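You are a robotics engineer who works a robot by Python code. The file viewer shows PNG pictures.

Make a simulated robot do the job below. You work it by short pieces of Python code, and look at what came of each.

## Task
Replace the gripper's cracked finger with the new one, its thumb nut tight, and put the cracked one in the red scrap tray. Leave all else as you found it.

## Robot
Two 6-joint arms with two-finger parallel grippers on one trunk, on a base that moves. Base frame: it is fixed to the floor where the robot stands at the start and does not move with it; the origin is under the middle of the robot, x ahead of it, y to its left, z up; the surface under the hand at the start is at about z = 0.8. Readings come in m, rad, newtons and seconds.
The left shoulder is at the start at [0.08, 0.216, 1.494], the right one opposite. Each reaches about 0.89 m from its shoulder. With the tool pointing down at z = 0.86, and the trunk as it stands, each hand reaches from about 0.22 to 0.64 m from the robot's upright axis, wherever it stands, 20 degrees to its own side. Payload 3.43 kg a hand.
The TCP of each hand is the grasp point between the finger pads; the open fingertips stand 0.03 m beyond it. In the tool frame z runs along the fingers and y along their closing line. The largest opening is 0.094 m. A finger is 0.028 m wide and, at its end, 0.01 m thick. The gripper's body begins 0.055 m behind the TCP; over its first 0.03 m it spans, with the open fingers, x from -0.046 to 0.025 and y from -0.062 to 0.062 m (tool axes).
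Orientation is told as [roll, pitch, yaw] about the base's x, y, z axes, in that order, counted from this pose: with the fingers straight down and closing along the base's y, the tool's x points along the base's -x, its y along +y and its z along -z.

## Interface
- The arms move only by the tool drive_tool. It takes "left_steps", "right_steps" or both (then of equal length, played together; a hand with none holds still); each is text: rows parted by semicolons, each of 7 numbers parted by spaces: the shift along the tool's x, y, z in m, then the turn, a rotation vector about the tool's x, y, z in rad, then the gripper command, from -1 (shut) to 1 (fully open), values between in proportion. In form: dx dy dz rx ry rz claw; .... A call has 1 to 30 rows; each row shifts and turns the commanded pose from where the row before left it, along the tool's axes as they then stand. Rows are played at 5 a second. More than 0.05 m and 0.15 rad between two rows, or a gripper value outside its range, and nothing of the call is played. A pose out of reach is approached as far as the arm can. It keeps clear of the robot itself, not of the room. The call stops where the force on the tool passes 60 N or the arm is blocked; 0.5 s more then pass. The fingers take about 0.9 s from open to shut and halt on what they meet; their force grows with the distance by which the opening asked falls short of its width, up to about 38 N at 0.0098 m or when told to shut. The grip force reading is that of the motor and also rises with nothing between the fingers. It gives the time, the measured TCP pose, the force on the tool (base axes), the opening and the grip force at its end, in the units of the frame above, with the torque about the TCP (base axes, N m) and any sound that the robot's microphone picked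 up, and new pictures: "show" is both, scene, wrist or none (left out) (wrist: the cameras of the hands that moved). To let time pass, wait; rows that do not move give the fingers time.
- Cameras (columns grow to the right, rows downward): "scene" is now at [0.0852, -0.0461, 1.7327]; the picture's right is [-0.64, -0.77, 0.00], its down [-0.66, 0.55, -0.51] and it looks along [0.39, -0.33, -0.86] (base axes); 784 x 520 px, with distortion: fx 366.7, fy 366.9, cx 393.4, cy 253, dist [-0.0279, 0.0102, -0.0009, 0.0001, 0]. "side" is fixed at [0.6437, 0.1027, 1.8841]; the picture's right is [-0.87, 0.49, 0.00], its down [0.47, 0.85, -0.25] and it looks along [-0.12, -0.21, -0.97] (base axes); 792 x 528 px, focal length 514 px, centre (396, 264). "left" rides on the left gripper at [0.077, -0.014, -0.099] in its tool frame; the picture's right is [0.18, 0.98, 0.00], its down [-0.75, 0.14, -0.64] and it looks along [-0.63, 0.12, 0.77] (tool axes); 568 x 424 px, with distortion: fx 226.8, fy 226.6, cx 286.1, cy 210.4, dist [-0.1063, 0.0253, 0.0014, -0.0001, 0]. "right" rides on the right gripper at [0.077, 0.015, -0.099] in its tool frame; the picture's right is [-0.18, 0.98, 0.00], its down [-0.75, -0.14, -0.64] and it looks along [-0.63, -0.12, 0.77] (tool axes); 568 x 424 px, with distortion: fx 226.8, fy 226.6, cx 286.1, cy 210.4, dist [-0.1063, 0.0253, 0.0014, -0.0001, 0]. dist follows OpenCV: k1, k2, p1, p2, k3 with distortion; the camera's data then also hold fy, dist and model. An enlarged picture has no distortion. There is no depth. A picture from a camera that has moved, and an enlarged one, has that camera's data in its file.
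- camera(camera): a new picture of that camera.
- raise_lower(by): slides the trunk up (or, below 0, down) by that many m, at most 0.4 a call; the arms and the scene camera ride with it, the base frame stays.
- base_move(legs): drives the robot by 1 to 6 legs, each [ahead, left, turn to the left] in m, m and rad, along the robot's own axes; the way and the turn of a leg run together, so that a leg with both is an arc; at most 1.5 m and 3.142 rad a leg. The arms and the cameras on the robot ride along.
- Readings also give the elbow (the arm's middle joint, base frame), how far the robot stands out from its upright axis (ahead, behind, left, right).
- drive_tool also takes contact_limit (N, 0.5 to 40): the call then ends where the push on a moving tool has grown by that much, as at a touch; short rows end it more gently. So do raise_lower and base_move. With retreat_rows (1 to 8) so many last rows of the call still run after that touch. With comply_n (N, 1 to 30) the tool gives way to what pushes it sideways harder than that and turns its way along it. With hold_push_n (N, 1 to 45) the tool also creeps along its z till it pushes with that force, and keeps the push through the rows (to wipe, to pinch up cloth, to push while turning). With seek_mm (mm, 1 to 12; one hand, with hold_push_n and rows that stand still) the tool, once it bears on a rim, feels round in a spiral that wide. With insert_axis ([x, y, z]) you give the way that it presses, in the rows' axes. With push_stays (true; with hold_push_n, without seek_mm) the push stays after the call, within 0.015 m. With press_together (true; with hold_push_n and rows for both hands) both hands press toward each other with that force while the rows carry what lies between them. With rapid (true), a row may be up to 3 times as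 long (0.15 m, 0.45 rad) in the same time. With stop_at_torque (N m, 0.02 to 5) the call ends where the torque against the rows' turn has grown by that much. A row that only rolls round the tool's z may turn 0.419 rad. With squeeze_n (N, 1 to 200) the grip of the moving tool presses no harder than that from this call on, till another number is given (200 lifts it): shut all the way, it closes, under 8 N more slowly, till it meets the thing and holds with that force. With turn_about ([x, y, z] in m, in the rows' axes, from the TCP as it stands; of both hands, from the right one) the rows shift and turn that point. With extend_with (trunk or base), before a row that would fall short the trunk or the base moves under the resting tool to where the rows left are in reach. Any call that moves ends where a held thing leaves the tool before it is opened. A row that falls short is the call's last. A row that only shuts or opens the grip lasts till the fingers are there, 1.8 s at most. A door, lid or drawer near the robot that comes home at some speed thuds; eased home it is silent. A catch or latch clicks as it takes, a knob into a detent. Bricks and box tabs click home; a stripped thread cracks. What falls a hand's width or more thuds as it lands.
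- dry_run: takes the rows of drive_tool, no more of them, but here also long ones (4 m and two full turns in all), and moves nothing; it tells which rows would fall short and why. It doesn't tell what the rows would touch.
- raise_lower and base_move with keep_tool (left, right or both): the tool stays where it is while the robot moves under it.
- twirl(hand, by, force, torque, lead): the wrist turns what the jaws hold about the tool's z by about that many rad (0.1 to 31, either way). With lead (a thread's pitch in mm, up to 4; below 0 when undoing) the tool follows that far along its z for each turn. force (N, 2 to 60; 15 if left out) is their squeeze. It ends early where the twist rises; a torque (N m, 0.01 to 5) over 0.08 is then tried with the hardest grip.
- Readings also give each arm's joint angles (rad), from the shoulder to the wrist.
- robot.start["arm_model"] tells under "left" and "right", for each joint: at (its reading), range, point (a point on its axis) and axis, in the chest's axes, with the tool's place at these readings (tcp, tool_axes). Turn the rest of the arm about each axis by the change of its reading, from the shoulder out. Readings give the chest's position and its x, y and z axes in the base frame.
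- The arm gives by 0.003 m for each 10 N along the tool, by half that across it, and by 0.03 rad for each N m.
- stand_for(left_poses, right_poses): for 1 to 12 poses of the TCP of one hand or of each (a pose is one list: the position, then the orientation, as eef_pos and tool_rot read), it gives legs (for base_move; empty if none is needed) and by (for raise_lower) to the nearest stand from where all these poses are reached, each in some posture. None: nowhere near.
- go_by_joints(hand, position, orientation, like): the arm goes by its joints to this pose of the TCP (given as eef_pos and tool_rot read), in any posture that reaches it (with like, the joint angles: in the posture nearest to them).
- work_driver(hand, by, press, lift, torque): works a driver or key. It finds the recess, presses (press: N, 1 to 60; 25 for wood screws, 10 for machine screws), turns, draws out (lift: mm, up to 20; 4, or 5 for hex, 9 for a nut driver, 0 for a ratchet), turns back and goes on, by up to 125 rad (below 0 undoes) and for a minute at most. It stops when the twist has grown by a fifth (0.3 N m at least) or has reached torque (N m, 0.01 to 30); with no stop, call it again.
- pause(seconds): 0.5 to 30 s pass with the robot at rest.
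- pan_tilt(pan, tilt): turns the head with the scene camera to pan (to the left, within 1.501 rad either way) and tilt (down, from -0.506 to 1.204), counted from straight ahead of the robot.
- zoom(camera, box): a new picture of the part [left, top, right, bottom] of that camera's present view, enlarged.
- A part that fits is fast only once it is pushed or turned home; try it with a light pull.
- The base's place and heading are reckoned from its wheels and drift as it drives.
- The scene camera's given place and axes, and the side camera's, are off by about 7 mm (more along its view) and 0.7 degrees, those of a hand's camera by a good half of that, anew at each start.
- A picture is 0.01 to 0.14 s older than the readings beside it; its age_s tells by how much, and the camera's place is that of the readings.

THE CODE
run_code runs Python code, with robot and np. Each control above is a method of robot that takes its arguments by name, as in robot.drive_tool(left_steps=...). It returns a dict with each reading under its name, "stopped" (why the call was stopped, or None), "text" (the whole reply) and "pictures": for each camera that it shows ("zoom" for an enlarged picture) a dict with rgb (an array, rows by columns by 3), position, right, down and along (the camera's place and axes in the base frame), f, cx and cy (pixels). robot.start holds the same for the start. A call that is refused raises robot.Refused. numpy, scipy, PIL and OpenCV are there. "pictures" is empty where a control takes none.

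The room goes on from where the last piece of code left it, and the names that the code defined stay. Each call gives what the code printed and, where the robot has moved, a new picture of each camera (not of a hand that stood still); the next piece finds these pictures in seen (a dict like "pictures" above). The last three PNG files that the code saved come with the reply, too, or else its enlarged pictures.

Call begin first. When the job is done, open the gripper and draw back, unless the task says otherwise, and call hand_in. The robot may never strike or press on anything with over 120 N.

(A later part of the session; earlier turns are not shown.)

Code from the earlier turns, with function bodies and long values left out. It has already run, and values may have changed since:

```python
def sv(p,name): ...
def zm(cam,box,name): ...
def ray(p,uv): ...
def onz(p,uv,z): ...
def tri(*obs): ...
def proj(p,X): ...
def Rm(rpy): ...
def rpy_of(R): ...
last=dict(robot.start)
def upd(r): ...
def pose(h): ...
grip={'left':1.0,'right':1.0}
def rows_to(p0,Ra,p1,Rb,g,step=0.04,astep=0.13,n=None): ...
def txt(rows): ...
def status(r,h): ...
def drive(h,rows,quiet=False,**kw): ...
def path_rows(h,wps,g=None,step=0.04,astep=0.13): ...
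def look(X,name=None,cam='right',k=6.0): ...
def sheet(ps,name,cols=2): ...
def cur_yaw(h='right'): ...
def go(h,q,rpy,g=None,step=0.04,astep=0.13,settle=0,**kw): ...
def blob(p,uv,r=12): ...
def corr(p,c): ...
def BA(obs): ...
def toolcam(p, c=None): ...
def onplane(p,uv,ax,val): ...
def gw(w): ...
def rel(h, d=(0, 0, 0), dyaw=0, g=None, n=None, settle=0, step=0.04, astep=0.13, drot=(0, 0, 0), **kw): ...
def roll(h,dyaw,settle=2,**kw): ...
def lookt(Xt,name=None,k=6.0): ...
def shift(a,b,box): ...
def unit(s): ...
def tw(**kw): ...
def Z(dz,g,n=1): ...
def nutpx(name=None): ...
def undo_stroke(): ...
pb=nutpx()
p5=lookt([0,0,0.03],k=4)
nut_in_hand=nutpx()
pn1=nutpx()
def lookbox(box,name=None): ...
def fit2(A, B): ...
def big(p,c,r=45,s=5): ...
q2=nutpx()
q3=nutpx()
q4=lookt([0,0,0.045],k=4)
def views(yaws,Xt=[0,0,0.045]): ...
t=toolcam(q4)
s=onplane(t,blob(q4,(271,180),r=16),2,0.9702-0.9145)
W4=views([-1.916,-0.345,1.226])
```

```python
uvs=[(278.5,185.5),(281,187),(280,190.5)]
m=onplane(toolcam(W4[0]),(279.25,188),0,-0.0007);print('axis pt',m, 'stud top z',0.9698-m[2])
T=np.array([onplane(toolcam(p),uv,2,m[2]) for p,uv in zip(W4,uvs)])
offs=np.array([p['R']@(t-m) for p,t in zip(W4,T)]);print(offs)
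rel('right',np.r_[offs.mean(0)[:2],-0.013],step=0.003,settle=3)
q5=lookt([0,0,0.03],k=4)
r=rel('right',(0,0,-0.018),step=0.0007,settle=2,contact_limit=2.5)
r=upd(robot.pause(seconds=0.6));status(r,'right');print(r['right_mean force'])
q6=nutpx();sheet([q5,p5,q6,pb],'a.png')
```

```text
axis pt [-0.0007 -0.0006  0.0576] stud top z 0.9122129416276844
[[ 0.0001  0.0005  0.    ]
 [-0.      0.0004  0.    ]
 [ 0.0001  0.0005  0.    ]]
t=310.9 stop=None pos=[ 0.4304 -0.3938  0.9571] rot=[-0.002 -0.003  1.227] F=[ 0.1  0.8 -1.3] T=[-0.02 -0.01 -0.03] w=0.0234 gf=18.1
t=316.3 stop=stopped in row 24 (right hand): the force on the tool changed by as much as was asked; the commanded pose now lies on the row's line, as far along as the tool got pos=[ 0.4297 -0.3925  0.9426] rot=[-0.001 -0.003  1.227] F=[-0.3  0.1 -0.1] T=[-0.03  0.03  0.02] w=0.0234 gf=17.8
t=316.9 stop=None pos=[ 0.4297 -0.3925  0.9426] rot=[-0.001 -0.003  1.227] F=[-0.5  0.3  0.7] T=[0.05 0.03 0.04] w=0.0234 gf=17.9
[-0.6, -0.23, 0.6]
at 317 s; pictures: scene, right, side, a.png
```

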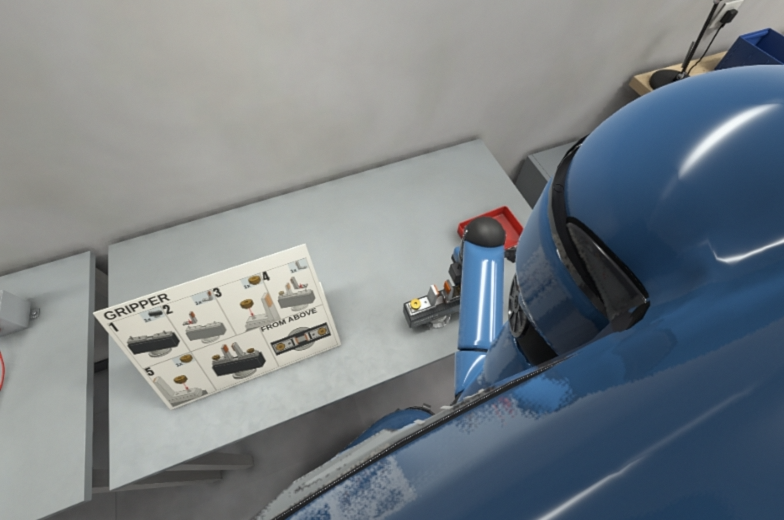

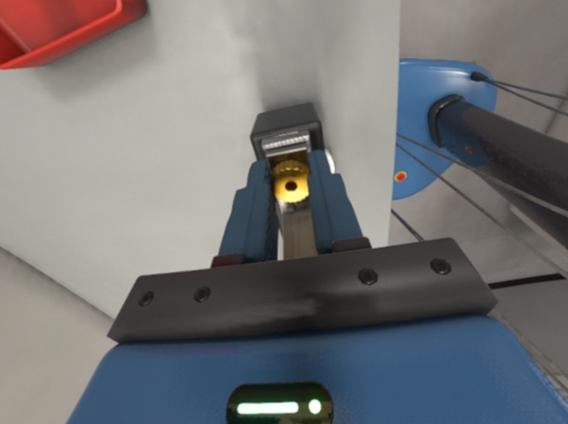

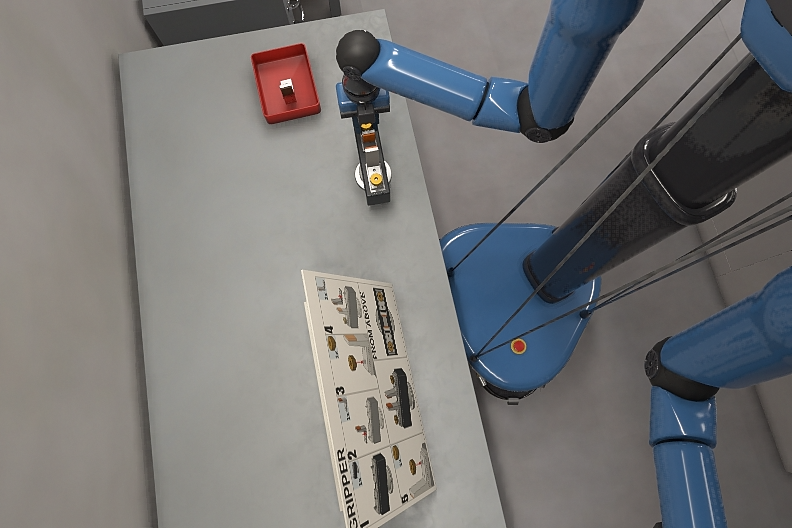

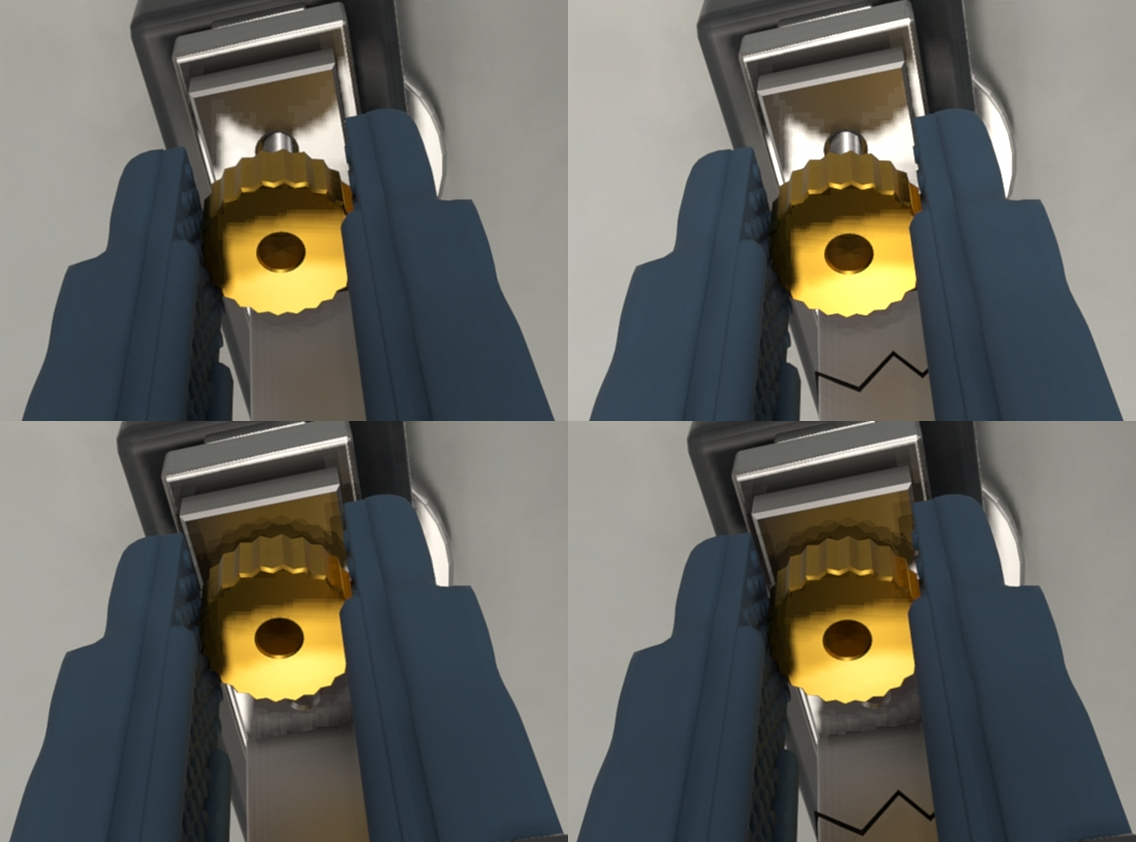

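```python
def open_to(w):
    g=gw(w);grip['right']=g
    r=drive('right',Z(0,g,3),quiet=True)
    for i in range(6):
        if abs(r['right_width']-w)<0.0012: break
        r=drive('right',Z(0,g,3),quiet=True)
    return r
def turn(a,tq=0.15,n=None,lead=True):
    if n is None: n=int(np.ceil(abs(a)/0.2))
    r=drive('right',[[0,0,(0.001*a/(2*np.pi)/n if lead else 0),0,0,a/n,-1]]*n+Z(0,-1,4),quiet=True,stop_at_torque=tq)
    print('t %.0f pos %s yaw %.3f w %.4f F %s T %s rot %s %s'%(r['time'],r['right_eef_pos'],cur_yaw(),r['right_width'],r.get('right_mean force',r['right_contact_force']),r['right_ft_torque'],r['right_tool_rot'][:2],r['stopped']))
    for l in r['text'].split('\n'):
        if any(w in l.lower() for w in ('sound','heard','click','crack')): print('   >>',l)
    return r
def regrip(y=1.226,sq=20):
    open_to(0.0295)
    a=y-cur_yaw();n=int(np.ceil(abs(a)/0.3))
    drive('right',[[0,0,0,0,0,-a/n,grip['right']]]*n+Z(0,grip['right'],2),quiet=True)
    p=nutpx()
    grip['right']=-1;drive('right',Z(0,-1,3),quiet=True,squeeze_n=sq)
    return p
drive('right',Z(0.0006,-1)+Z(0,-1,3))
r=turn(np.pi)
r=turn(np.pi/2) if not r['stopped'] else r
q7=nutpx('a.png')
```

```text
t=317.8 stop=None pos=[ 0.4297 -0.3925  0.9426] rot=[-0.001 -0.003  1.227] F=[-0.3 -0.9  0.5] T=[-0.02 -0.01  0.  ] w=0.0234 gf=18.5
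t 322 pos [0.4295, -0.393, 0.9421] yaw -1.918 w 0.0234 F [-1.88, -2.31, 0.97] T [-0.02, -0.01, 0.03] rot [-0.001, -0.003] None
t 324 pos [0.4289, -0.3925, 0.9422] yaw -3.485 w 0.0234 F [-0.3, 0.21, -2.47] T [0.02, -0.02, 0.0] rot [0.003, 0.002] None
at 324 s; pictures: scene, right, side, a.png
```

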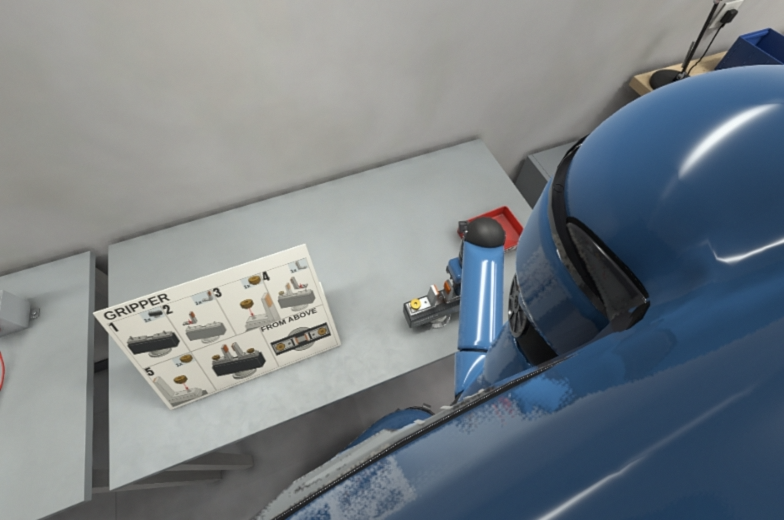

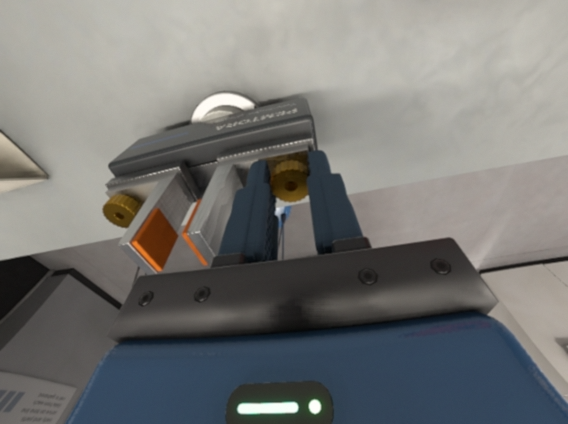

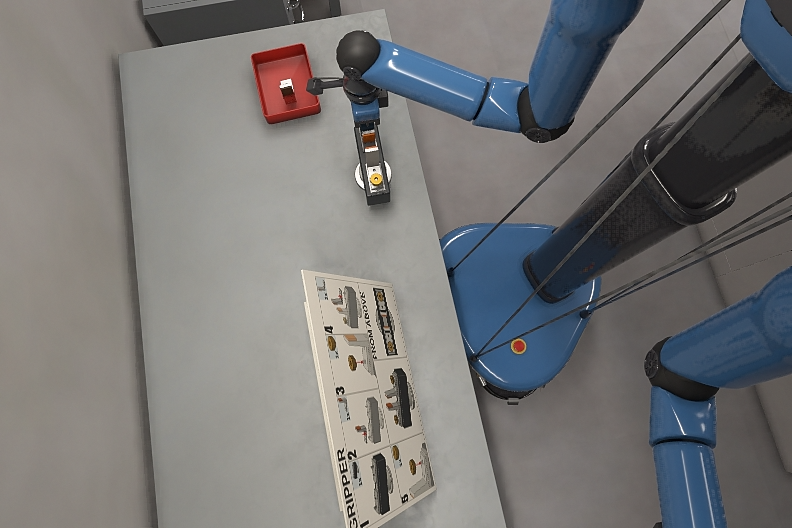

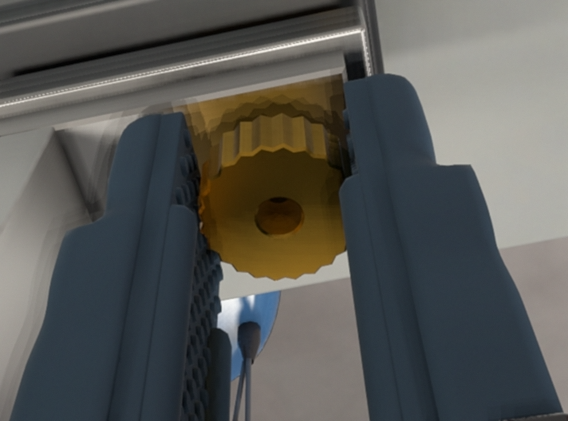

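```python
def open_to(w):
    g=gw(w);grip['right']=g
    r=drive('right',Z(0,g,4),quiet=True,squeeze_n=200)
    return r
tot=0.75;ims=[]
for i in range(4):
    p=regrip();ims.append(p)
    r=turn(np.pi);tot+=(1.226-cur_yaw())/(2*np.pi)
    if r['stopped']: break
print(tot)
sheet(ims,'a.png')
s8=zm('side',[335,105,415,210],'b.png');unit(s8)
```

```text
t 336 pos [0.4304, -0.3925, 0.9396] yaw -1.919 w 0.0238 F [-0.48, -0.98, 0.13] T [-0.06, 0.03, 0.0] rot [-0.002, -0.002] None
t 346 pos [0.4296, -0.393, 0.941] yaw -1.911 w 0.0237 F [-0.37, 0.52, -0.24] T [-0.01, -0.02, -0.01] rot [0.0, -0.004] None
t 356 pos [0.43, -0.3928, 0.942] yaw -1.920 w 0.0235 F [-1.46, -2.19, -0.23] T [0.01, 0.06, 0.02] rot [-0.002, -0.001] None
t 366 pos [0.4297, -0.3943, 0.9399] yaw -1.914 w 0.0233 F [-1.41, -0.76, 0.46] T [-0.03, -0.01, -0.02] rot [-0.003, -0.003] None
2.750259324778941
unit shift px [-0.5113 -0.7575] [-0.738  -0.2913] edge [ 2.0977 -1.0188]
at 366 s; pictures: scene, right, side, a.png, b.png
```

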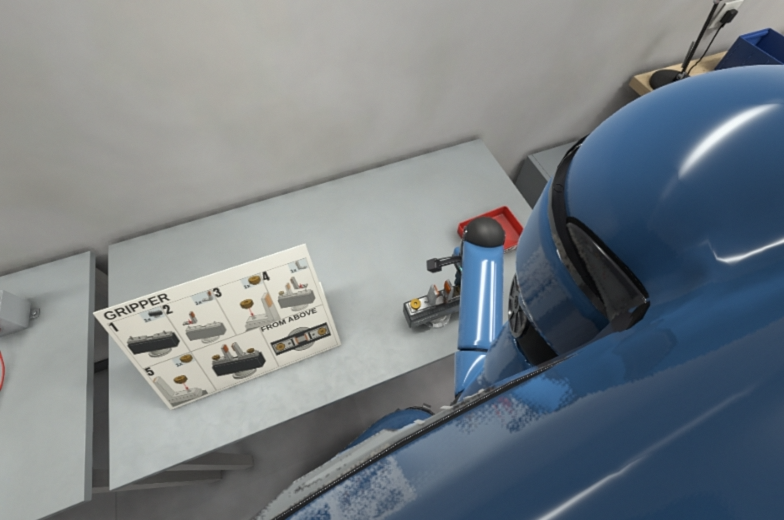

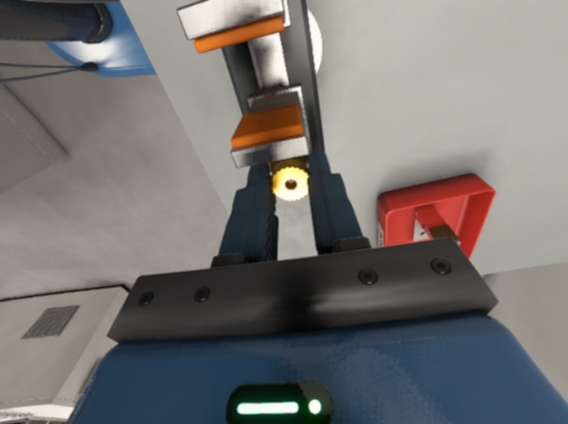

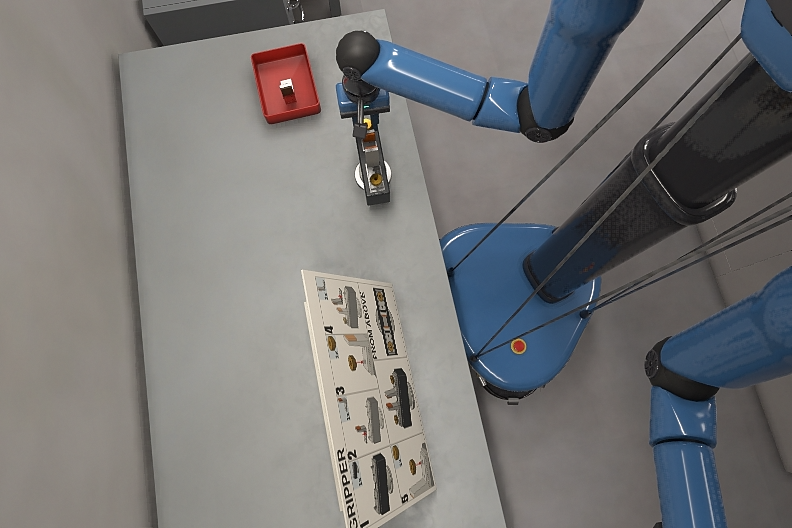

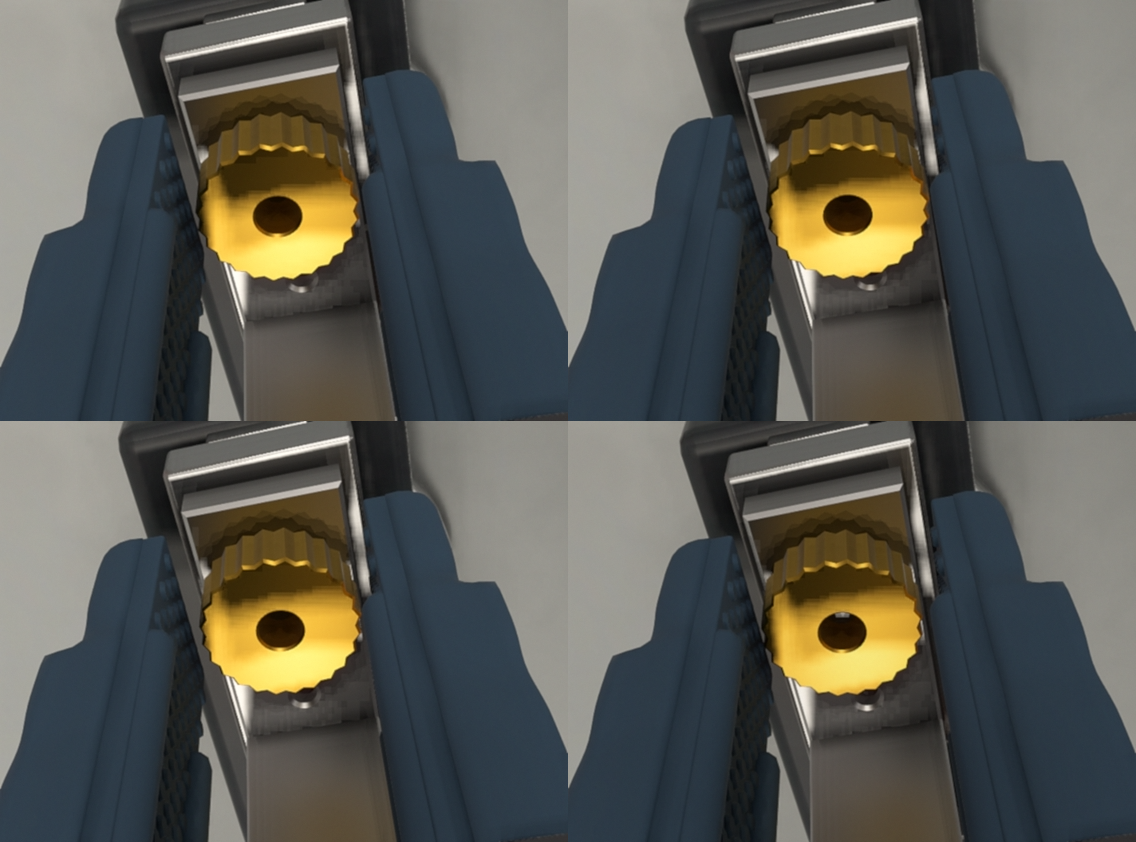

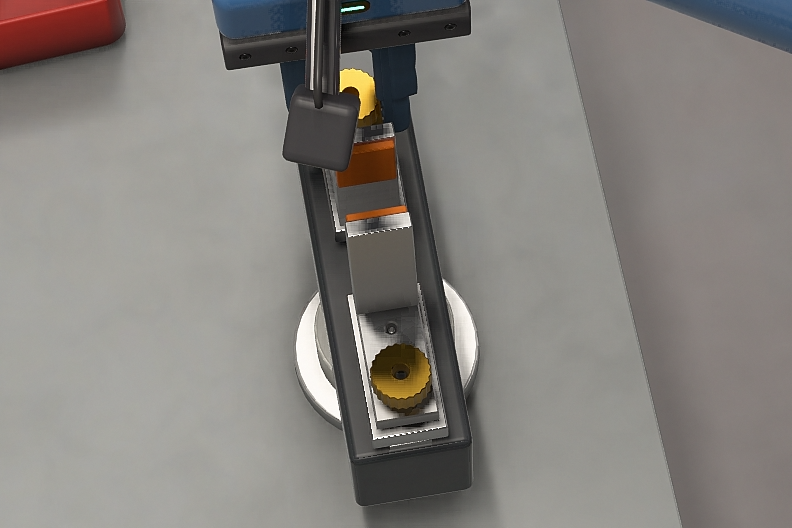

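```python
def regrip(y=1.226,sq=20,dz=0.0):
    open_to(0.0295)
    a=y-cur_yaw();n=int(np.ceil(abs(a)/0.3))
    drive('right',[[0,0,dz/n,0,0,-a/n,grip['right']]]*n+Z(0,grip['right'],2),quiet=True)
    p=nutpx()
    grip['right']=-1;drive('right',Z(0,-1,3),quiet=True,squeeze_n=sq)
    return p
ims=[]
for i in range(4):
    p=regrip(dz=0.0008 if i==0 else 0,sq=200);ims.append(p)
    r=turn(np.pi,tq=0.15,n=26);tot+=(1.226-cur_yaw())/(2*np.pi)
    if r['stopped']: break
print(tot)
ims.append(nutpx())
sheet(ims,'a.png')
s8=zm('side',[335,105,415,210],'b.png');unit(s8)
```

```text
t 378 pos [0.4298, -0.393, 0.939] yaw -1.911 w 0.0230 F [-0.78, 0.13, 0.13] T [0.0, -0.01, -0.02] rot [-0.002, 0.0] None
t 390 pos [0.4297, -0.3932, 0.941] yaw -1.916 w 0.0232 F [-0.32, -0.12, 0.78] T [0.04, 0.06, -0.04] rot [0.002, 0.001] None
t 401 pos [0.4306, -0.3936, 0.9388] yaw -0.827 w 0.0231 F [-0.2, 0.1, 0.8] T [0.0, -0.07, -0.13] rot [0.0, 0.0] stopped in row 18 (right hand): the torque grew by the amount asked; the commanded pose is now the measured one
4.0763383106206135
unit shift px [-0.6795 -0.348 ] [-1.1046 -0.2293] edge [ 2.2158 -1.0355]
at 401 s; pictures: scene, right, side, a.png, b.png
```

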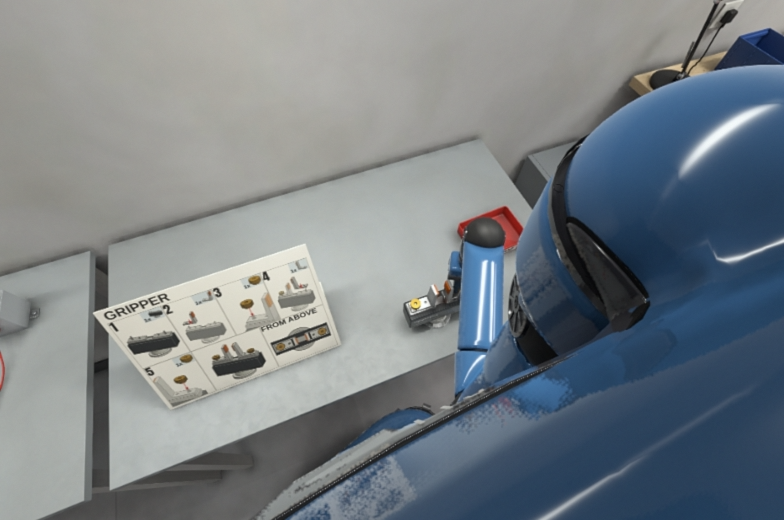

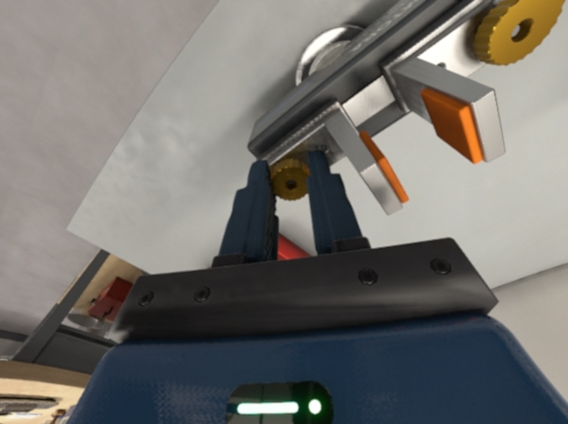

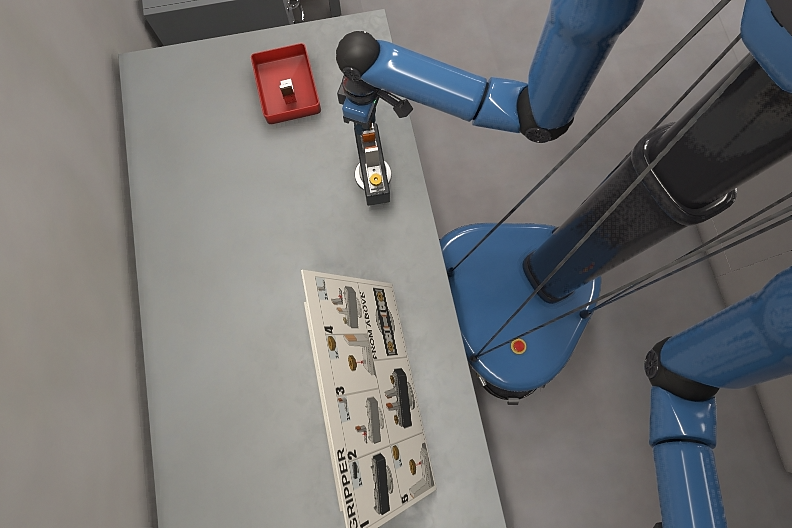

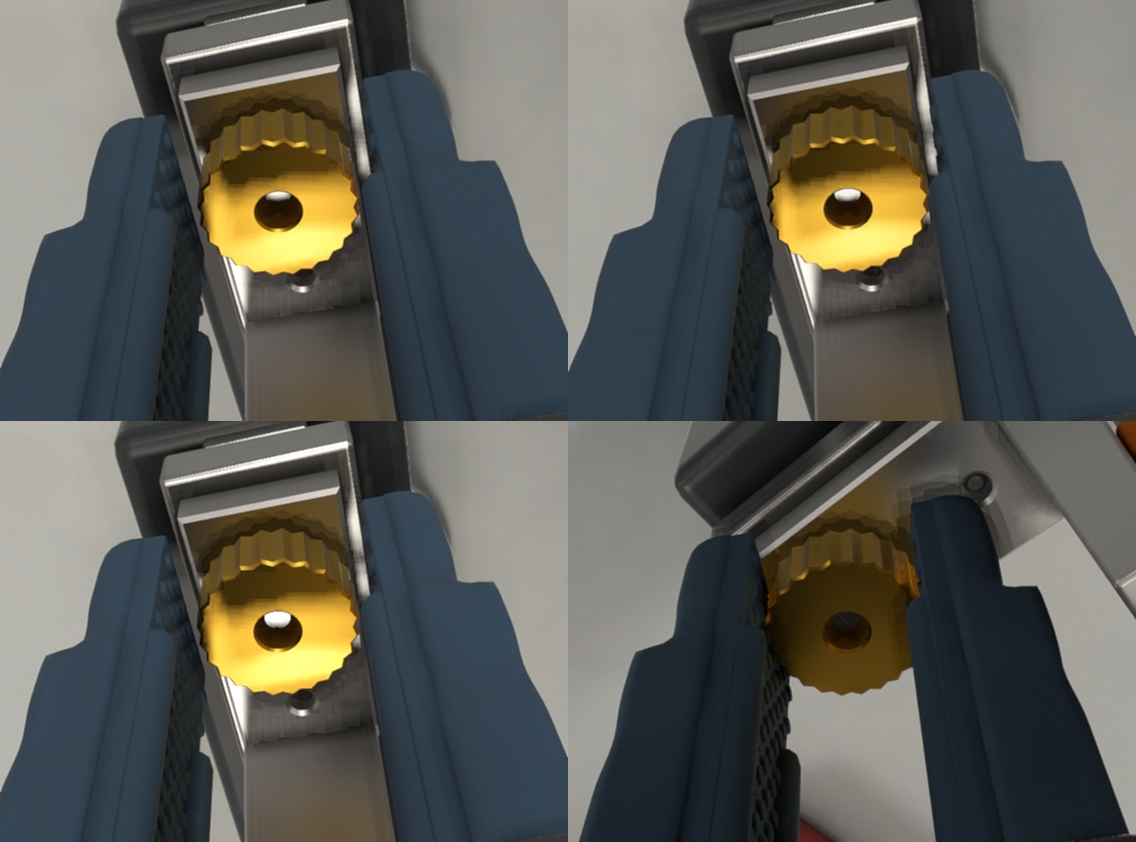

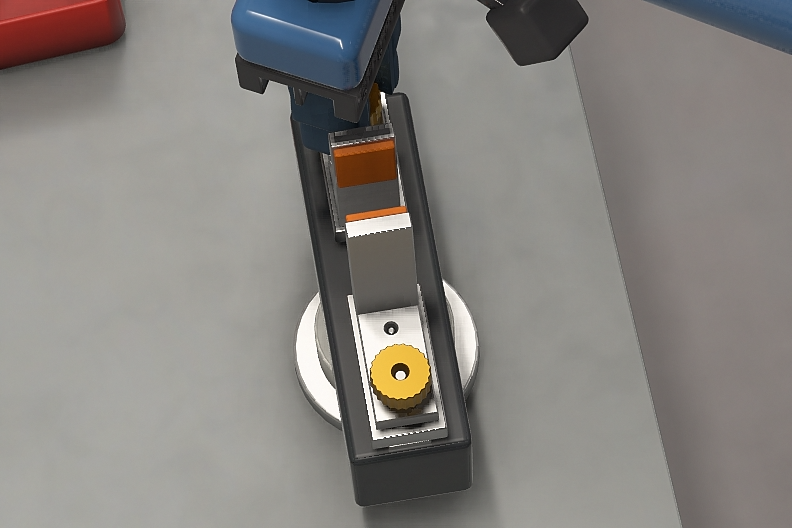

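```python
def tqmean(n=4):
    T=[];F=[]
    for i in range(n):
        r=drive('right',Z(0,-1,1),quiet=True);T.append(r['right_ft_torque']);F.append(r['right_contact_force'])
    return np.mean(T,0),np.mean(F,0)
print(tqmean(),cur_yaw())
for i in range(10):
    r=drive('right',[[0,0,0,0,0,0.01,-1]]+Z(0,-1,2),quiet=True)
    T,F=tqmean(3)
    s=robot.zoom(camera='side',box=[335,105,415,210])['pictures']['zoom']
    print(i,round(cur_yaw(),3),T,F,shift(s8,s,(340,340,490,515)))
    if T[2]>0.22: break
sv(s,'b.png');pz=nutpx('a.png')
```

```text
(array([ 0.0225, -0.0725, -0.0675]), array([ 0.55 , -0.825,  0.35 ])) -0.824
0 -0.829 [ 0.0033 -0.01    0.0867] [-0.7667 -0.2667  0.9667] [-0.0221  0.0081]
1 -0.838 [-0.0067 -0.0033  0.0633] [-0.5667 -0.0333  0.6   ] [-0.0604  0.0043]
2 -0.847 [-0.0333 -0.0033  0.0833] [-1.9667 -1.6667  0.1333] [-0.3997  0.5576]
3 -0.858 [-0.0133  0.      0.0933] [-1.1333  0.6333 -0.3   ] [-0.528  0.49 ]
4 -0.865 [-0.0167 -0.0267  0.1067] [-1.0667  1.1    -0.4333] [-0.5585  0.4264]
5 -0.882 [-0.0133 -0.0267  0.1167] [-1.5333  1.      0.2667] [-0.6386  0.4351]
6 -0.887 [-0.0133 -0.0033  0.1   ] [-1.2     1.0333 -0.4667] [-0.6282  0.3679]
7 -0.896 [ 0.0067 -0.01    0.11  ] [-0.7667  0.6333  0.1   ] [-0.7163  0.3843]
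8 -0.911 [ 0.0033 -0.0267  0.12  ] [-1.2333  1.2333  0.3   ] [-0.7717  0.3699]
9 -0.917 [-0.0133 -0.0267  0.0967] [-1.3667  0.7667 -0.2667] [-0.7861  0.3332]
at 419 s; pictures: scene, right, side, b.png, a.png
```

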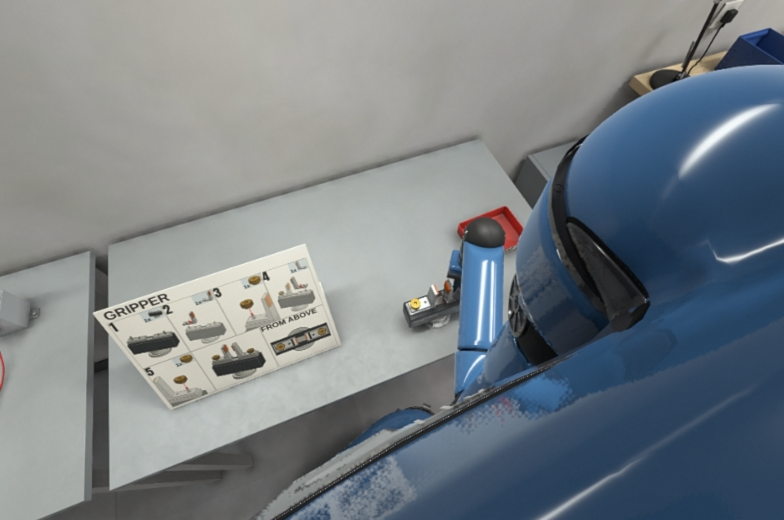

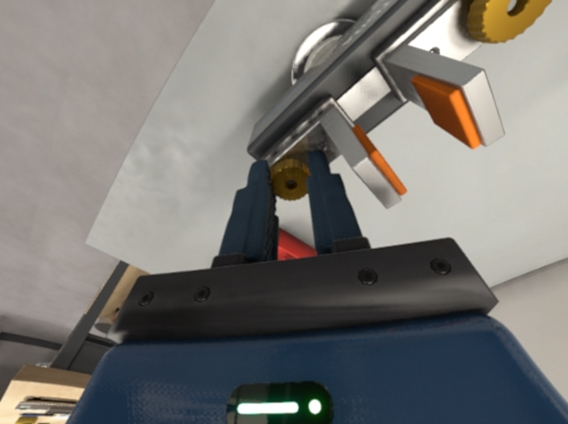

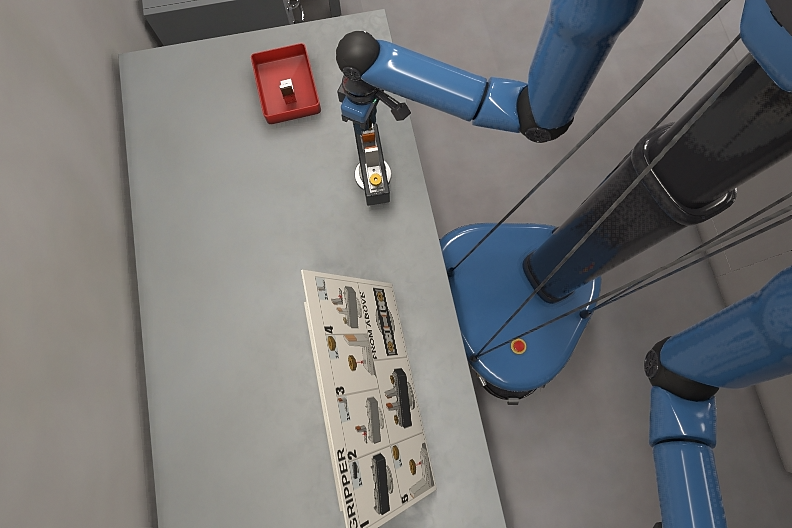

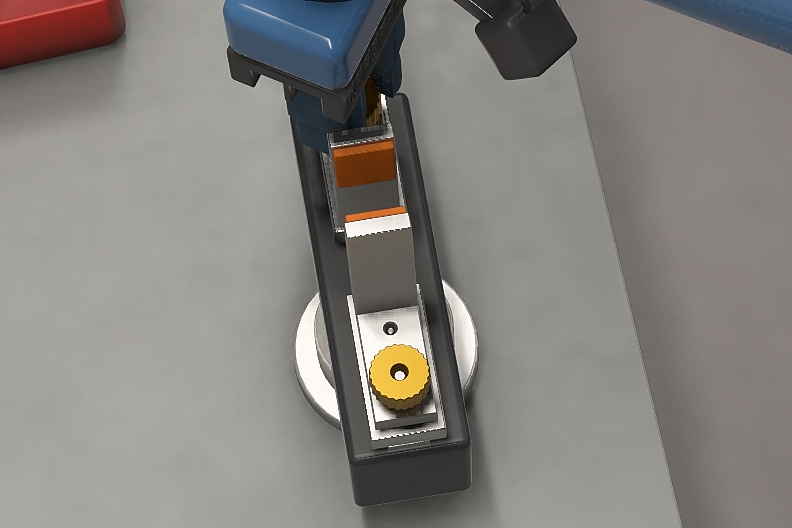

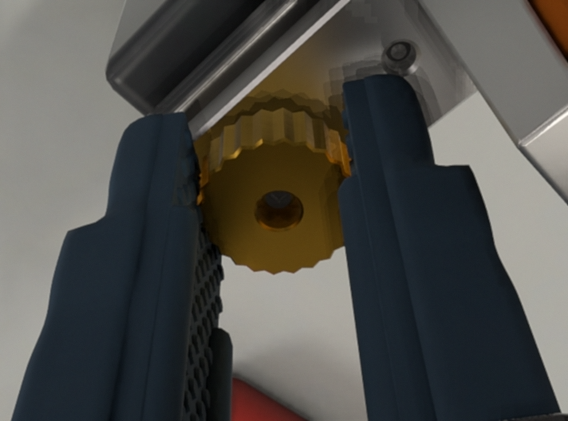

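```python
ims=[pz]
for i in range(10):
    r=drive('right',[[0,0,0,0,0,0.015,-1]]*2+Z(0,-1,2),quiet=True)
    for l in r['text'].split('\n'):
        if any(w in l.lower() for w in ('sound','heard','click','crack')): print('   >>',l)
    T,F=tqmean(3)
    s=robot.zoom(camera='side',box=[335,105,415,210])['pictures']['zoom']
    p=nutpx();sh_=shift(s8,s,(340,340,490,515))
    print(i,round(cur_yaw(),3),T,F,sh_,'teeth',shift(pz,p,(225,250,335,285)),r['right_width'])
    if T[2]>0.22 or np.linalg.norm(sh_)>6: break
sv(s,'b.png');sheet([pz,p],'a.png')
```

```text
0 -0.95 [-0.0133 -0.0333  0.12  ] [-0.9667  0.8333  0.1   ] [-1.0595  0.5169] teeth [ 0.0196 -0.0087] 0.0231
1 -0.977 [ 0.0167 -0.0167  0.13  ] [-0.7667  1.3333 -0.7   ] [-1.9236  1.7124] teeth [ 0.048  -0.0211] 0.0231
2 -1.011 [ 0.     -0.0267  0.1233] [-1.8667  0.9     0.2333] [-2.3766  1.9541] teeth [ 0.0688 -0.0255] 0.0231
3 -1.037 [-0.0233 -0.02    0.1333] [-1.8667  1.4333  0.3667] [-2.9874  2.3045] teeth [ 0.0945 -0.0366] 0.0231
4 -1.069 [-0.01    0.      0.1733] [-1.8     0.9333 -0.1   ] [-3.6501  1.921 ] teeth [ 0.1179 -0.0409] 0.0231
5 -1.096 [-0.03   -0.02    0.1233] [-1.2333  1.     -0.3333] [-4.2625  2.2876] teeth [ 0.1226 -0.0394] 0.0231
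6 -1.129 [ 0.     -0.01    0.1467] [-0.7333  1.2    -0.1333] [-5.2199  2.7847] teeth [ 0.1408 -0.0585] 0.0231
7 -1.157 [ 0.0033 -0.01    0.1667] [-1.3333  1.3    -0.3   ] [-7.1742  3.132 ] teeth [ 0.1657 -0.1042] 0.0231
at 434 s; pictures: scene, right, side, b.png, a.png
```

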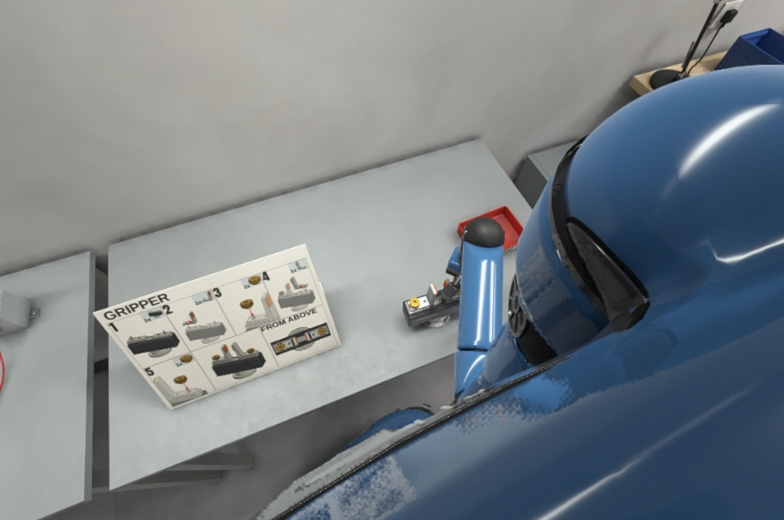

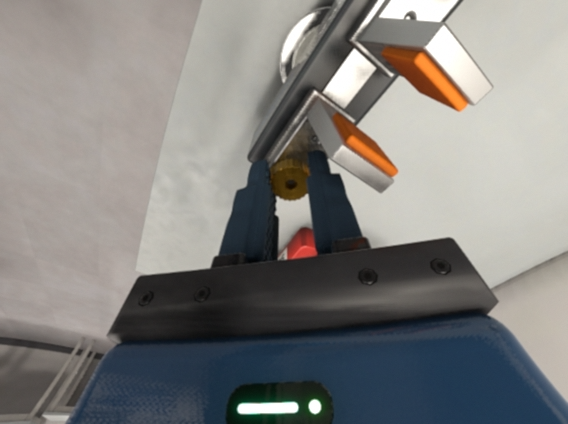

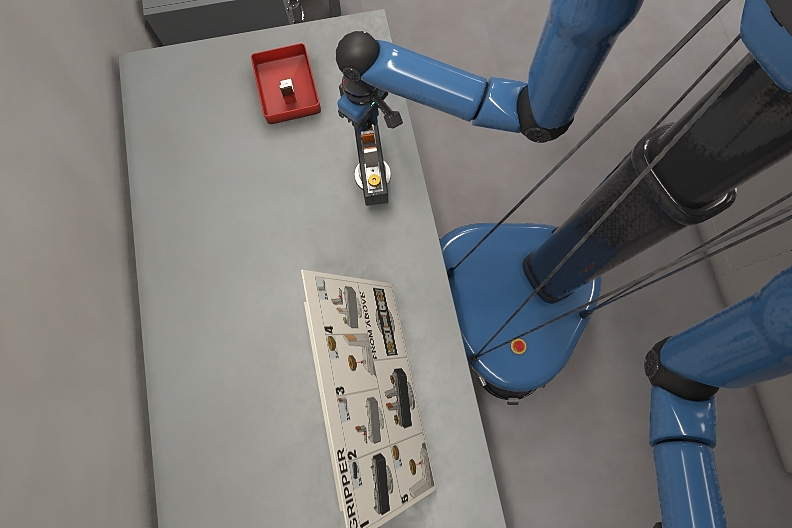

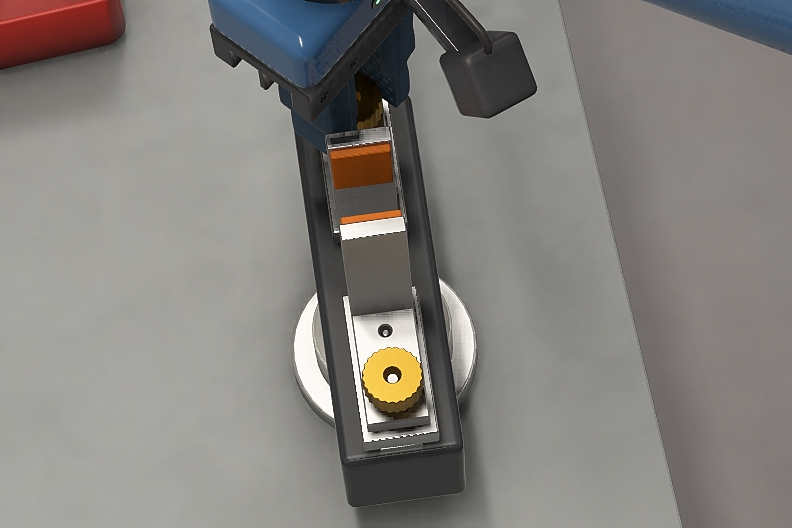

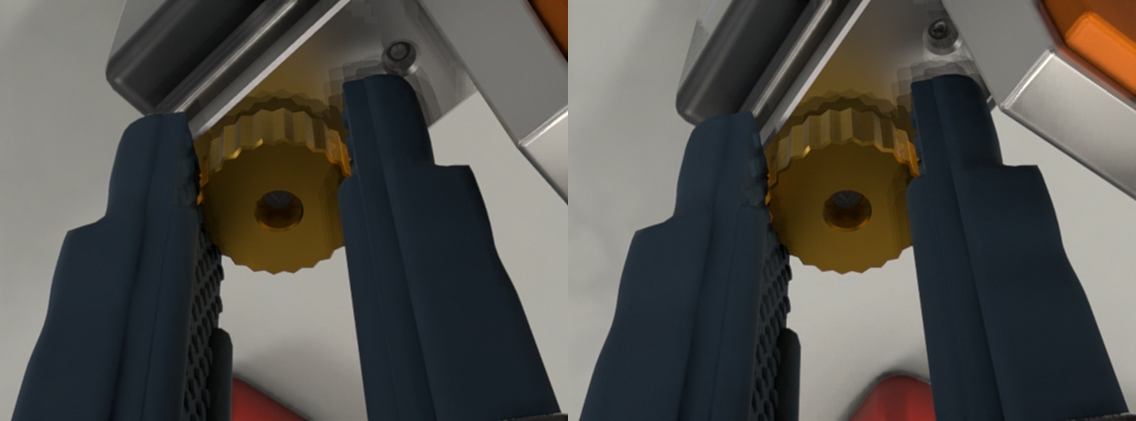

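```python
for a in (-0.01,-0.01,-0.01,0.015,0.015,0.015,0.015):
    r=drive('right',[[0,0,0,0,0,a,-1]]+Z(0,-1,2),quiet=True)
    for l in r['text'].split('\n'):
        if any(w in l.lower() for w in ('sound','heard','click','crack')): print('   >>',l)
    T,F=tqmean(6)
    s=robot.zoom(camera='side',box=[335,105,415,210])['pictures']['zoom']
    print(a,round(cur_yaw(),3),T,F,shift(s8,s,(340,340,490,515)))
sv(s,'b.png')
```

```text
-0.01 -1.153 [-0.02   -0.045   0.0783] [-0.7167  0.3667  0.1   ] [-6.3143  2.6924]
-0.01 -1.145 [-0.0267 -0.0933 -0.0233] [ 0.3833 -0.0333 -0.0667] [-5.4672  2.1738]
-0.01 -1.138 [ 0.0233 -0.085  -0.06  ] [ 0.8833 -0.8833  0.1667] [-4.9331  2.5208]
0.015 -1.148 [ 0.045  -0.0833 -0.0067] [-0.0667 -1.0833  0.05  ] [-5.2576  2.8015]
0.015 -1.157 [0.045 0.07  0.12 ] [-1.2667  0.8833 -0.3667] [-6.4841  2.1349]
0.015 -1.173 [0.025  0.0183 0.12  ] [-1.1167  1.0167 -0.5   ] [-7.2059  2.1117]
0.015 -1.188 [0.0117 0.025  0.1183] [-1.7333  1.1833  0.2167] [-7.8363  2.097 ]
at 452 s; pictures: scene, side, b.png
```

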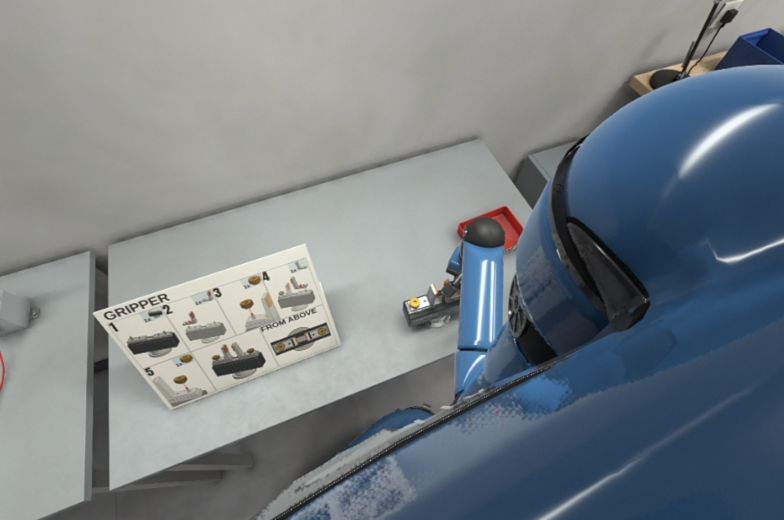

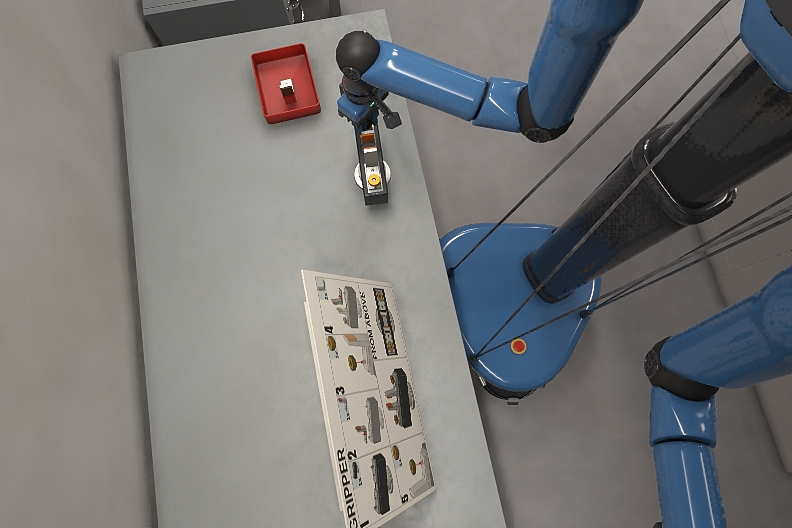

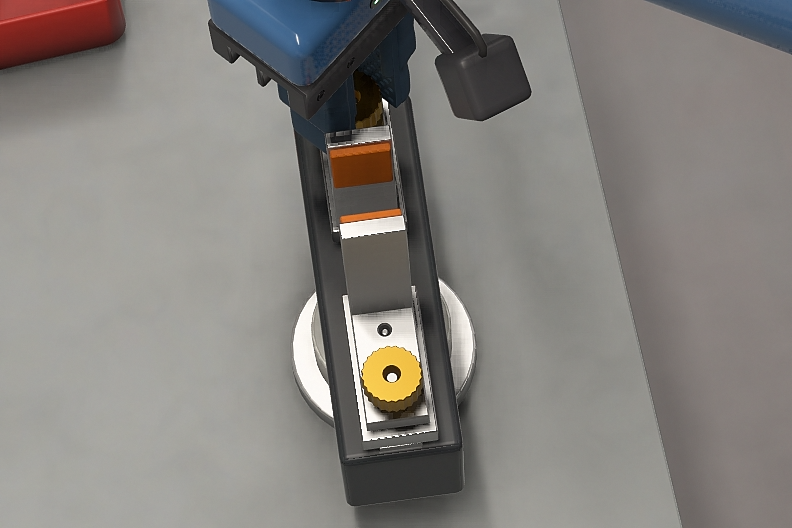

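```python
for a in [-0.02]*6+[0.02]*8:
    r=drive('right',[[0,0,0,0,0,a,-1]]+Z(0,-1,2),quiet=True)
    for l in r['text'].split('\n'):
        if any(w in l.lower() for w in ('sound','heard','click','crack')): print('   >>',l)
    s=robot.zoom(camera='side',box=[335,105,415,210])['pictures']['zoom']
    print(a,round(cur_yaw(),3),r['right_ft_torque'],r['right_contact_force'],shift(s8,s,(340,340,490,515)))
sv(s,'b.png')
```

```text
-0.02 -1.176 [-0.04, -0.08, -0.15] [0.9, -1.8, -0.2] [-5.7313  2.1385]
-0.02 -1.154 [0.0, -0.06, -0.16] [0.9, -0.2, -0.8] [-5.1678  2.4813]
-0.02 -1.133 [-0.04, -0.04, -0.14] [1.5, -1.0, -0.3] [-5.3952  2.0467]
-0.02 -1.117 [0.01, -0.15, -0.1] [1.3, -0.5, -0.3] [-5.5466  1.768 ]
-0.02 -1.095 [0.07, -0.03, -0.12] [1.8, -2.2, -0.5] [-5.4102  1.5169]
-0.02 -1.077 [-0.03, -0.16, -0.17] [1.6, -1.9, 0.4] [-5.5441  1.6739]
0.02 -1.092 [0.0, -0.01, 0.0] [-1.2, -0.2, -0.3] [-6.9321  2.4057]
0.02 -1.103 [0.04, 0.06, 0.16] [-1.9, 1.7, 0.4] [-8.2295  2.9081]
0.02 -1.127 [0.07, 0.1, 0.23] [-1.6, 1.2, -0.3] [-8.8056  2.9521]
0.02 -1.147 [0.04, 0.05, 0.15] [-1.4, 1.4, -0.3] [-9.8342  3.0454]
0.02 -1.168 [0.09, 0.06, 0.16] [-1.9, 0.7, 0.0] [-10.2109   2.9182]
0.02 -1.187 [0.02, 0.03, 0.19] [-1.5, 1.5, -0.7] [-12.1688   3.4286]
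0.02 -1.199 [0.01, 0.04, 0.19] [-2.0, 1.5, 0.6] [-12.7672   3.0283]
0.02 -1.225 [-0.02, 0.01, 0.2] [-0.8, 1.7, -0.2] [-14.0633   3.5812]
at 463 s; pictures: scene, side, b.png
```

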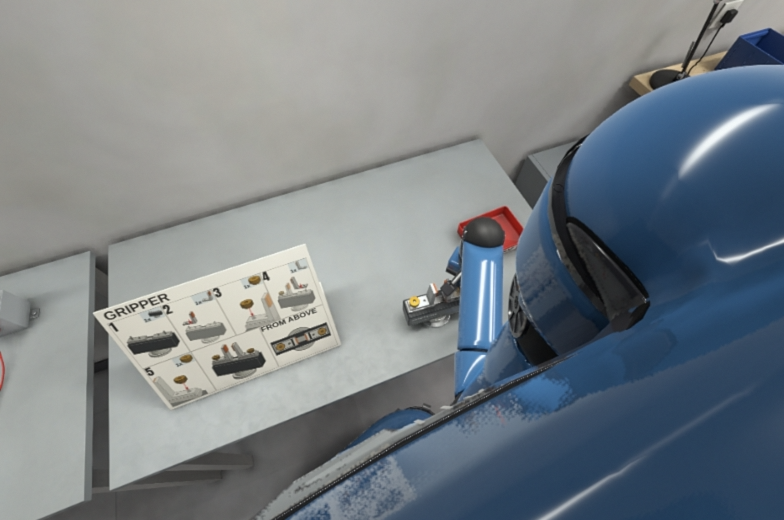

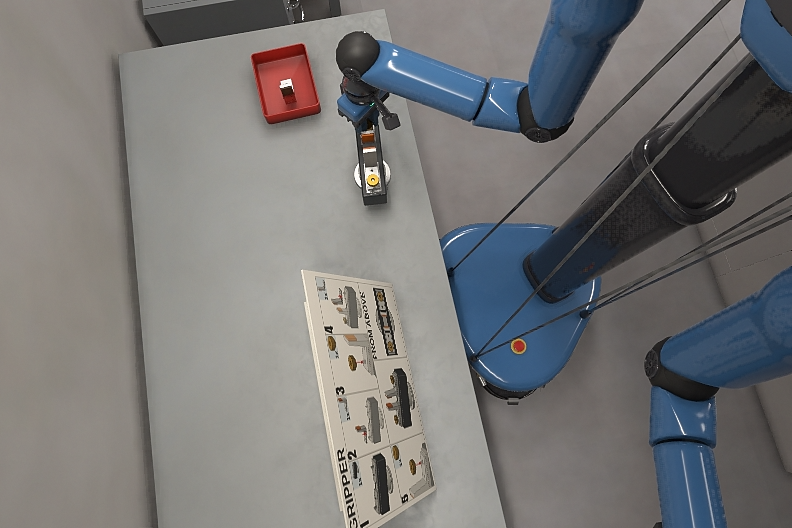

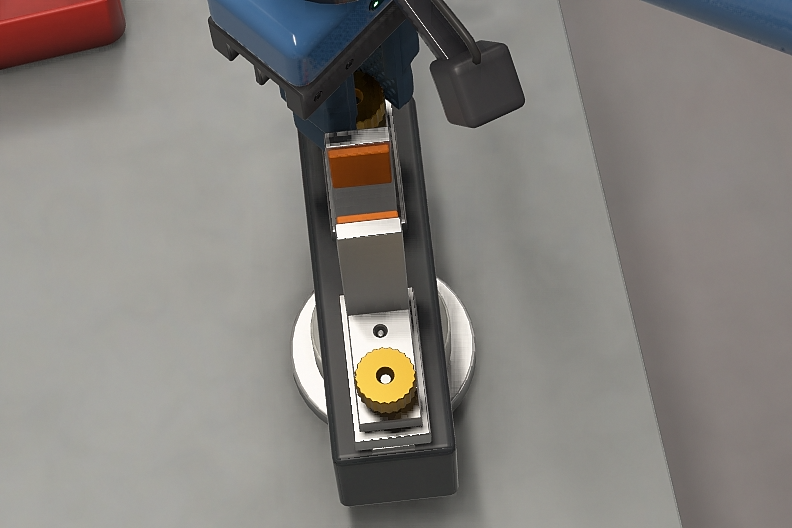

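```python
open_to(0.031)
status(last,'right')
rel('right',(0,0,0.022),step=0.006,settle=1)
rel('right',(0,0,0.045),step=0.015,settle=1)
go('right',[0.475,-0.36,1.01],[0,0,-0.38],step=0.02,g=gw(0.08),settle=3)
upd(robot.pause(seconds=1.0))
f1=look([0.452,-0.332,0.92],k=2.0)
go('right',[0.43,-0.345,1.01],[0,0,-0.38],step=0.02,g=1,settle=3)
upd(robot.pause(seconds=1.0))
f2=look([0.452,-0.332,0.92],k=2.2)
sheet([f1,f2],'a.png')
s9=zm('side',[335,105,415,210],'b.png')
```

```text
t=465.3 stop=None pos=[ 0.4283 -0.3938  0.9397] rot=[-0.003 -0.005 -1.236] F=[ 0.3  0.  -0.6] T=[ 0.02  0.03 -0.03] w=0.0310 gf=0.0
t=466.5 stop=None pos=[ 0.4299 -0.3927  0.9612] rot=[-0.003 -0.005 -1.236] F=[ 0.7 -0.1 -0.7] T=[ 0.03 -0.02  0.01] w=0.0310 gf=0.0
t=467.5 stop=None pos=[ 0.43   -0.3919  1.007 ] rot=[-0.003 -0.005 -1.236] F=[-0.5 -0.1 -0.3] T=[ 0.    0.01 -0.02] w=0.0310 gf=0.1
t=469.5 stop=None pos=[ 0.4755 -0.3616  1.0101] rot=[ 0.001  0.    -0.376] F=[-0.8 -0.4 -0.3] T=[ 0.    0.01 -0.01] w=0.0799 gf=0.0
t=471.8 stop=None pos=[ 0.429  -0.3439  1.0104] rot=[ 0.     0.001 -0.377] F=[-0.1 -0.4  0.3] T=[ 0.01 -0.03 -0.01] w=0.0937 gf=0.1
at 473 s; pictures: scene, right, side, a.png, b.png
```

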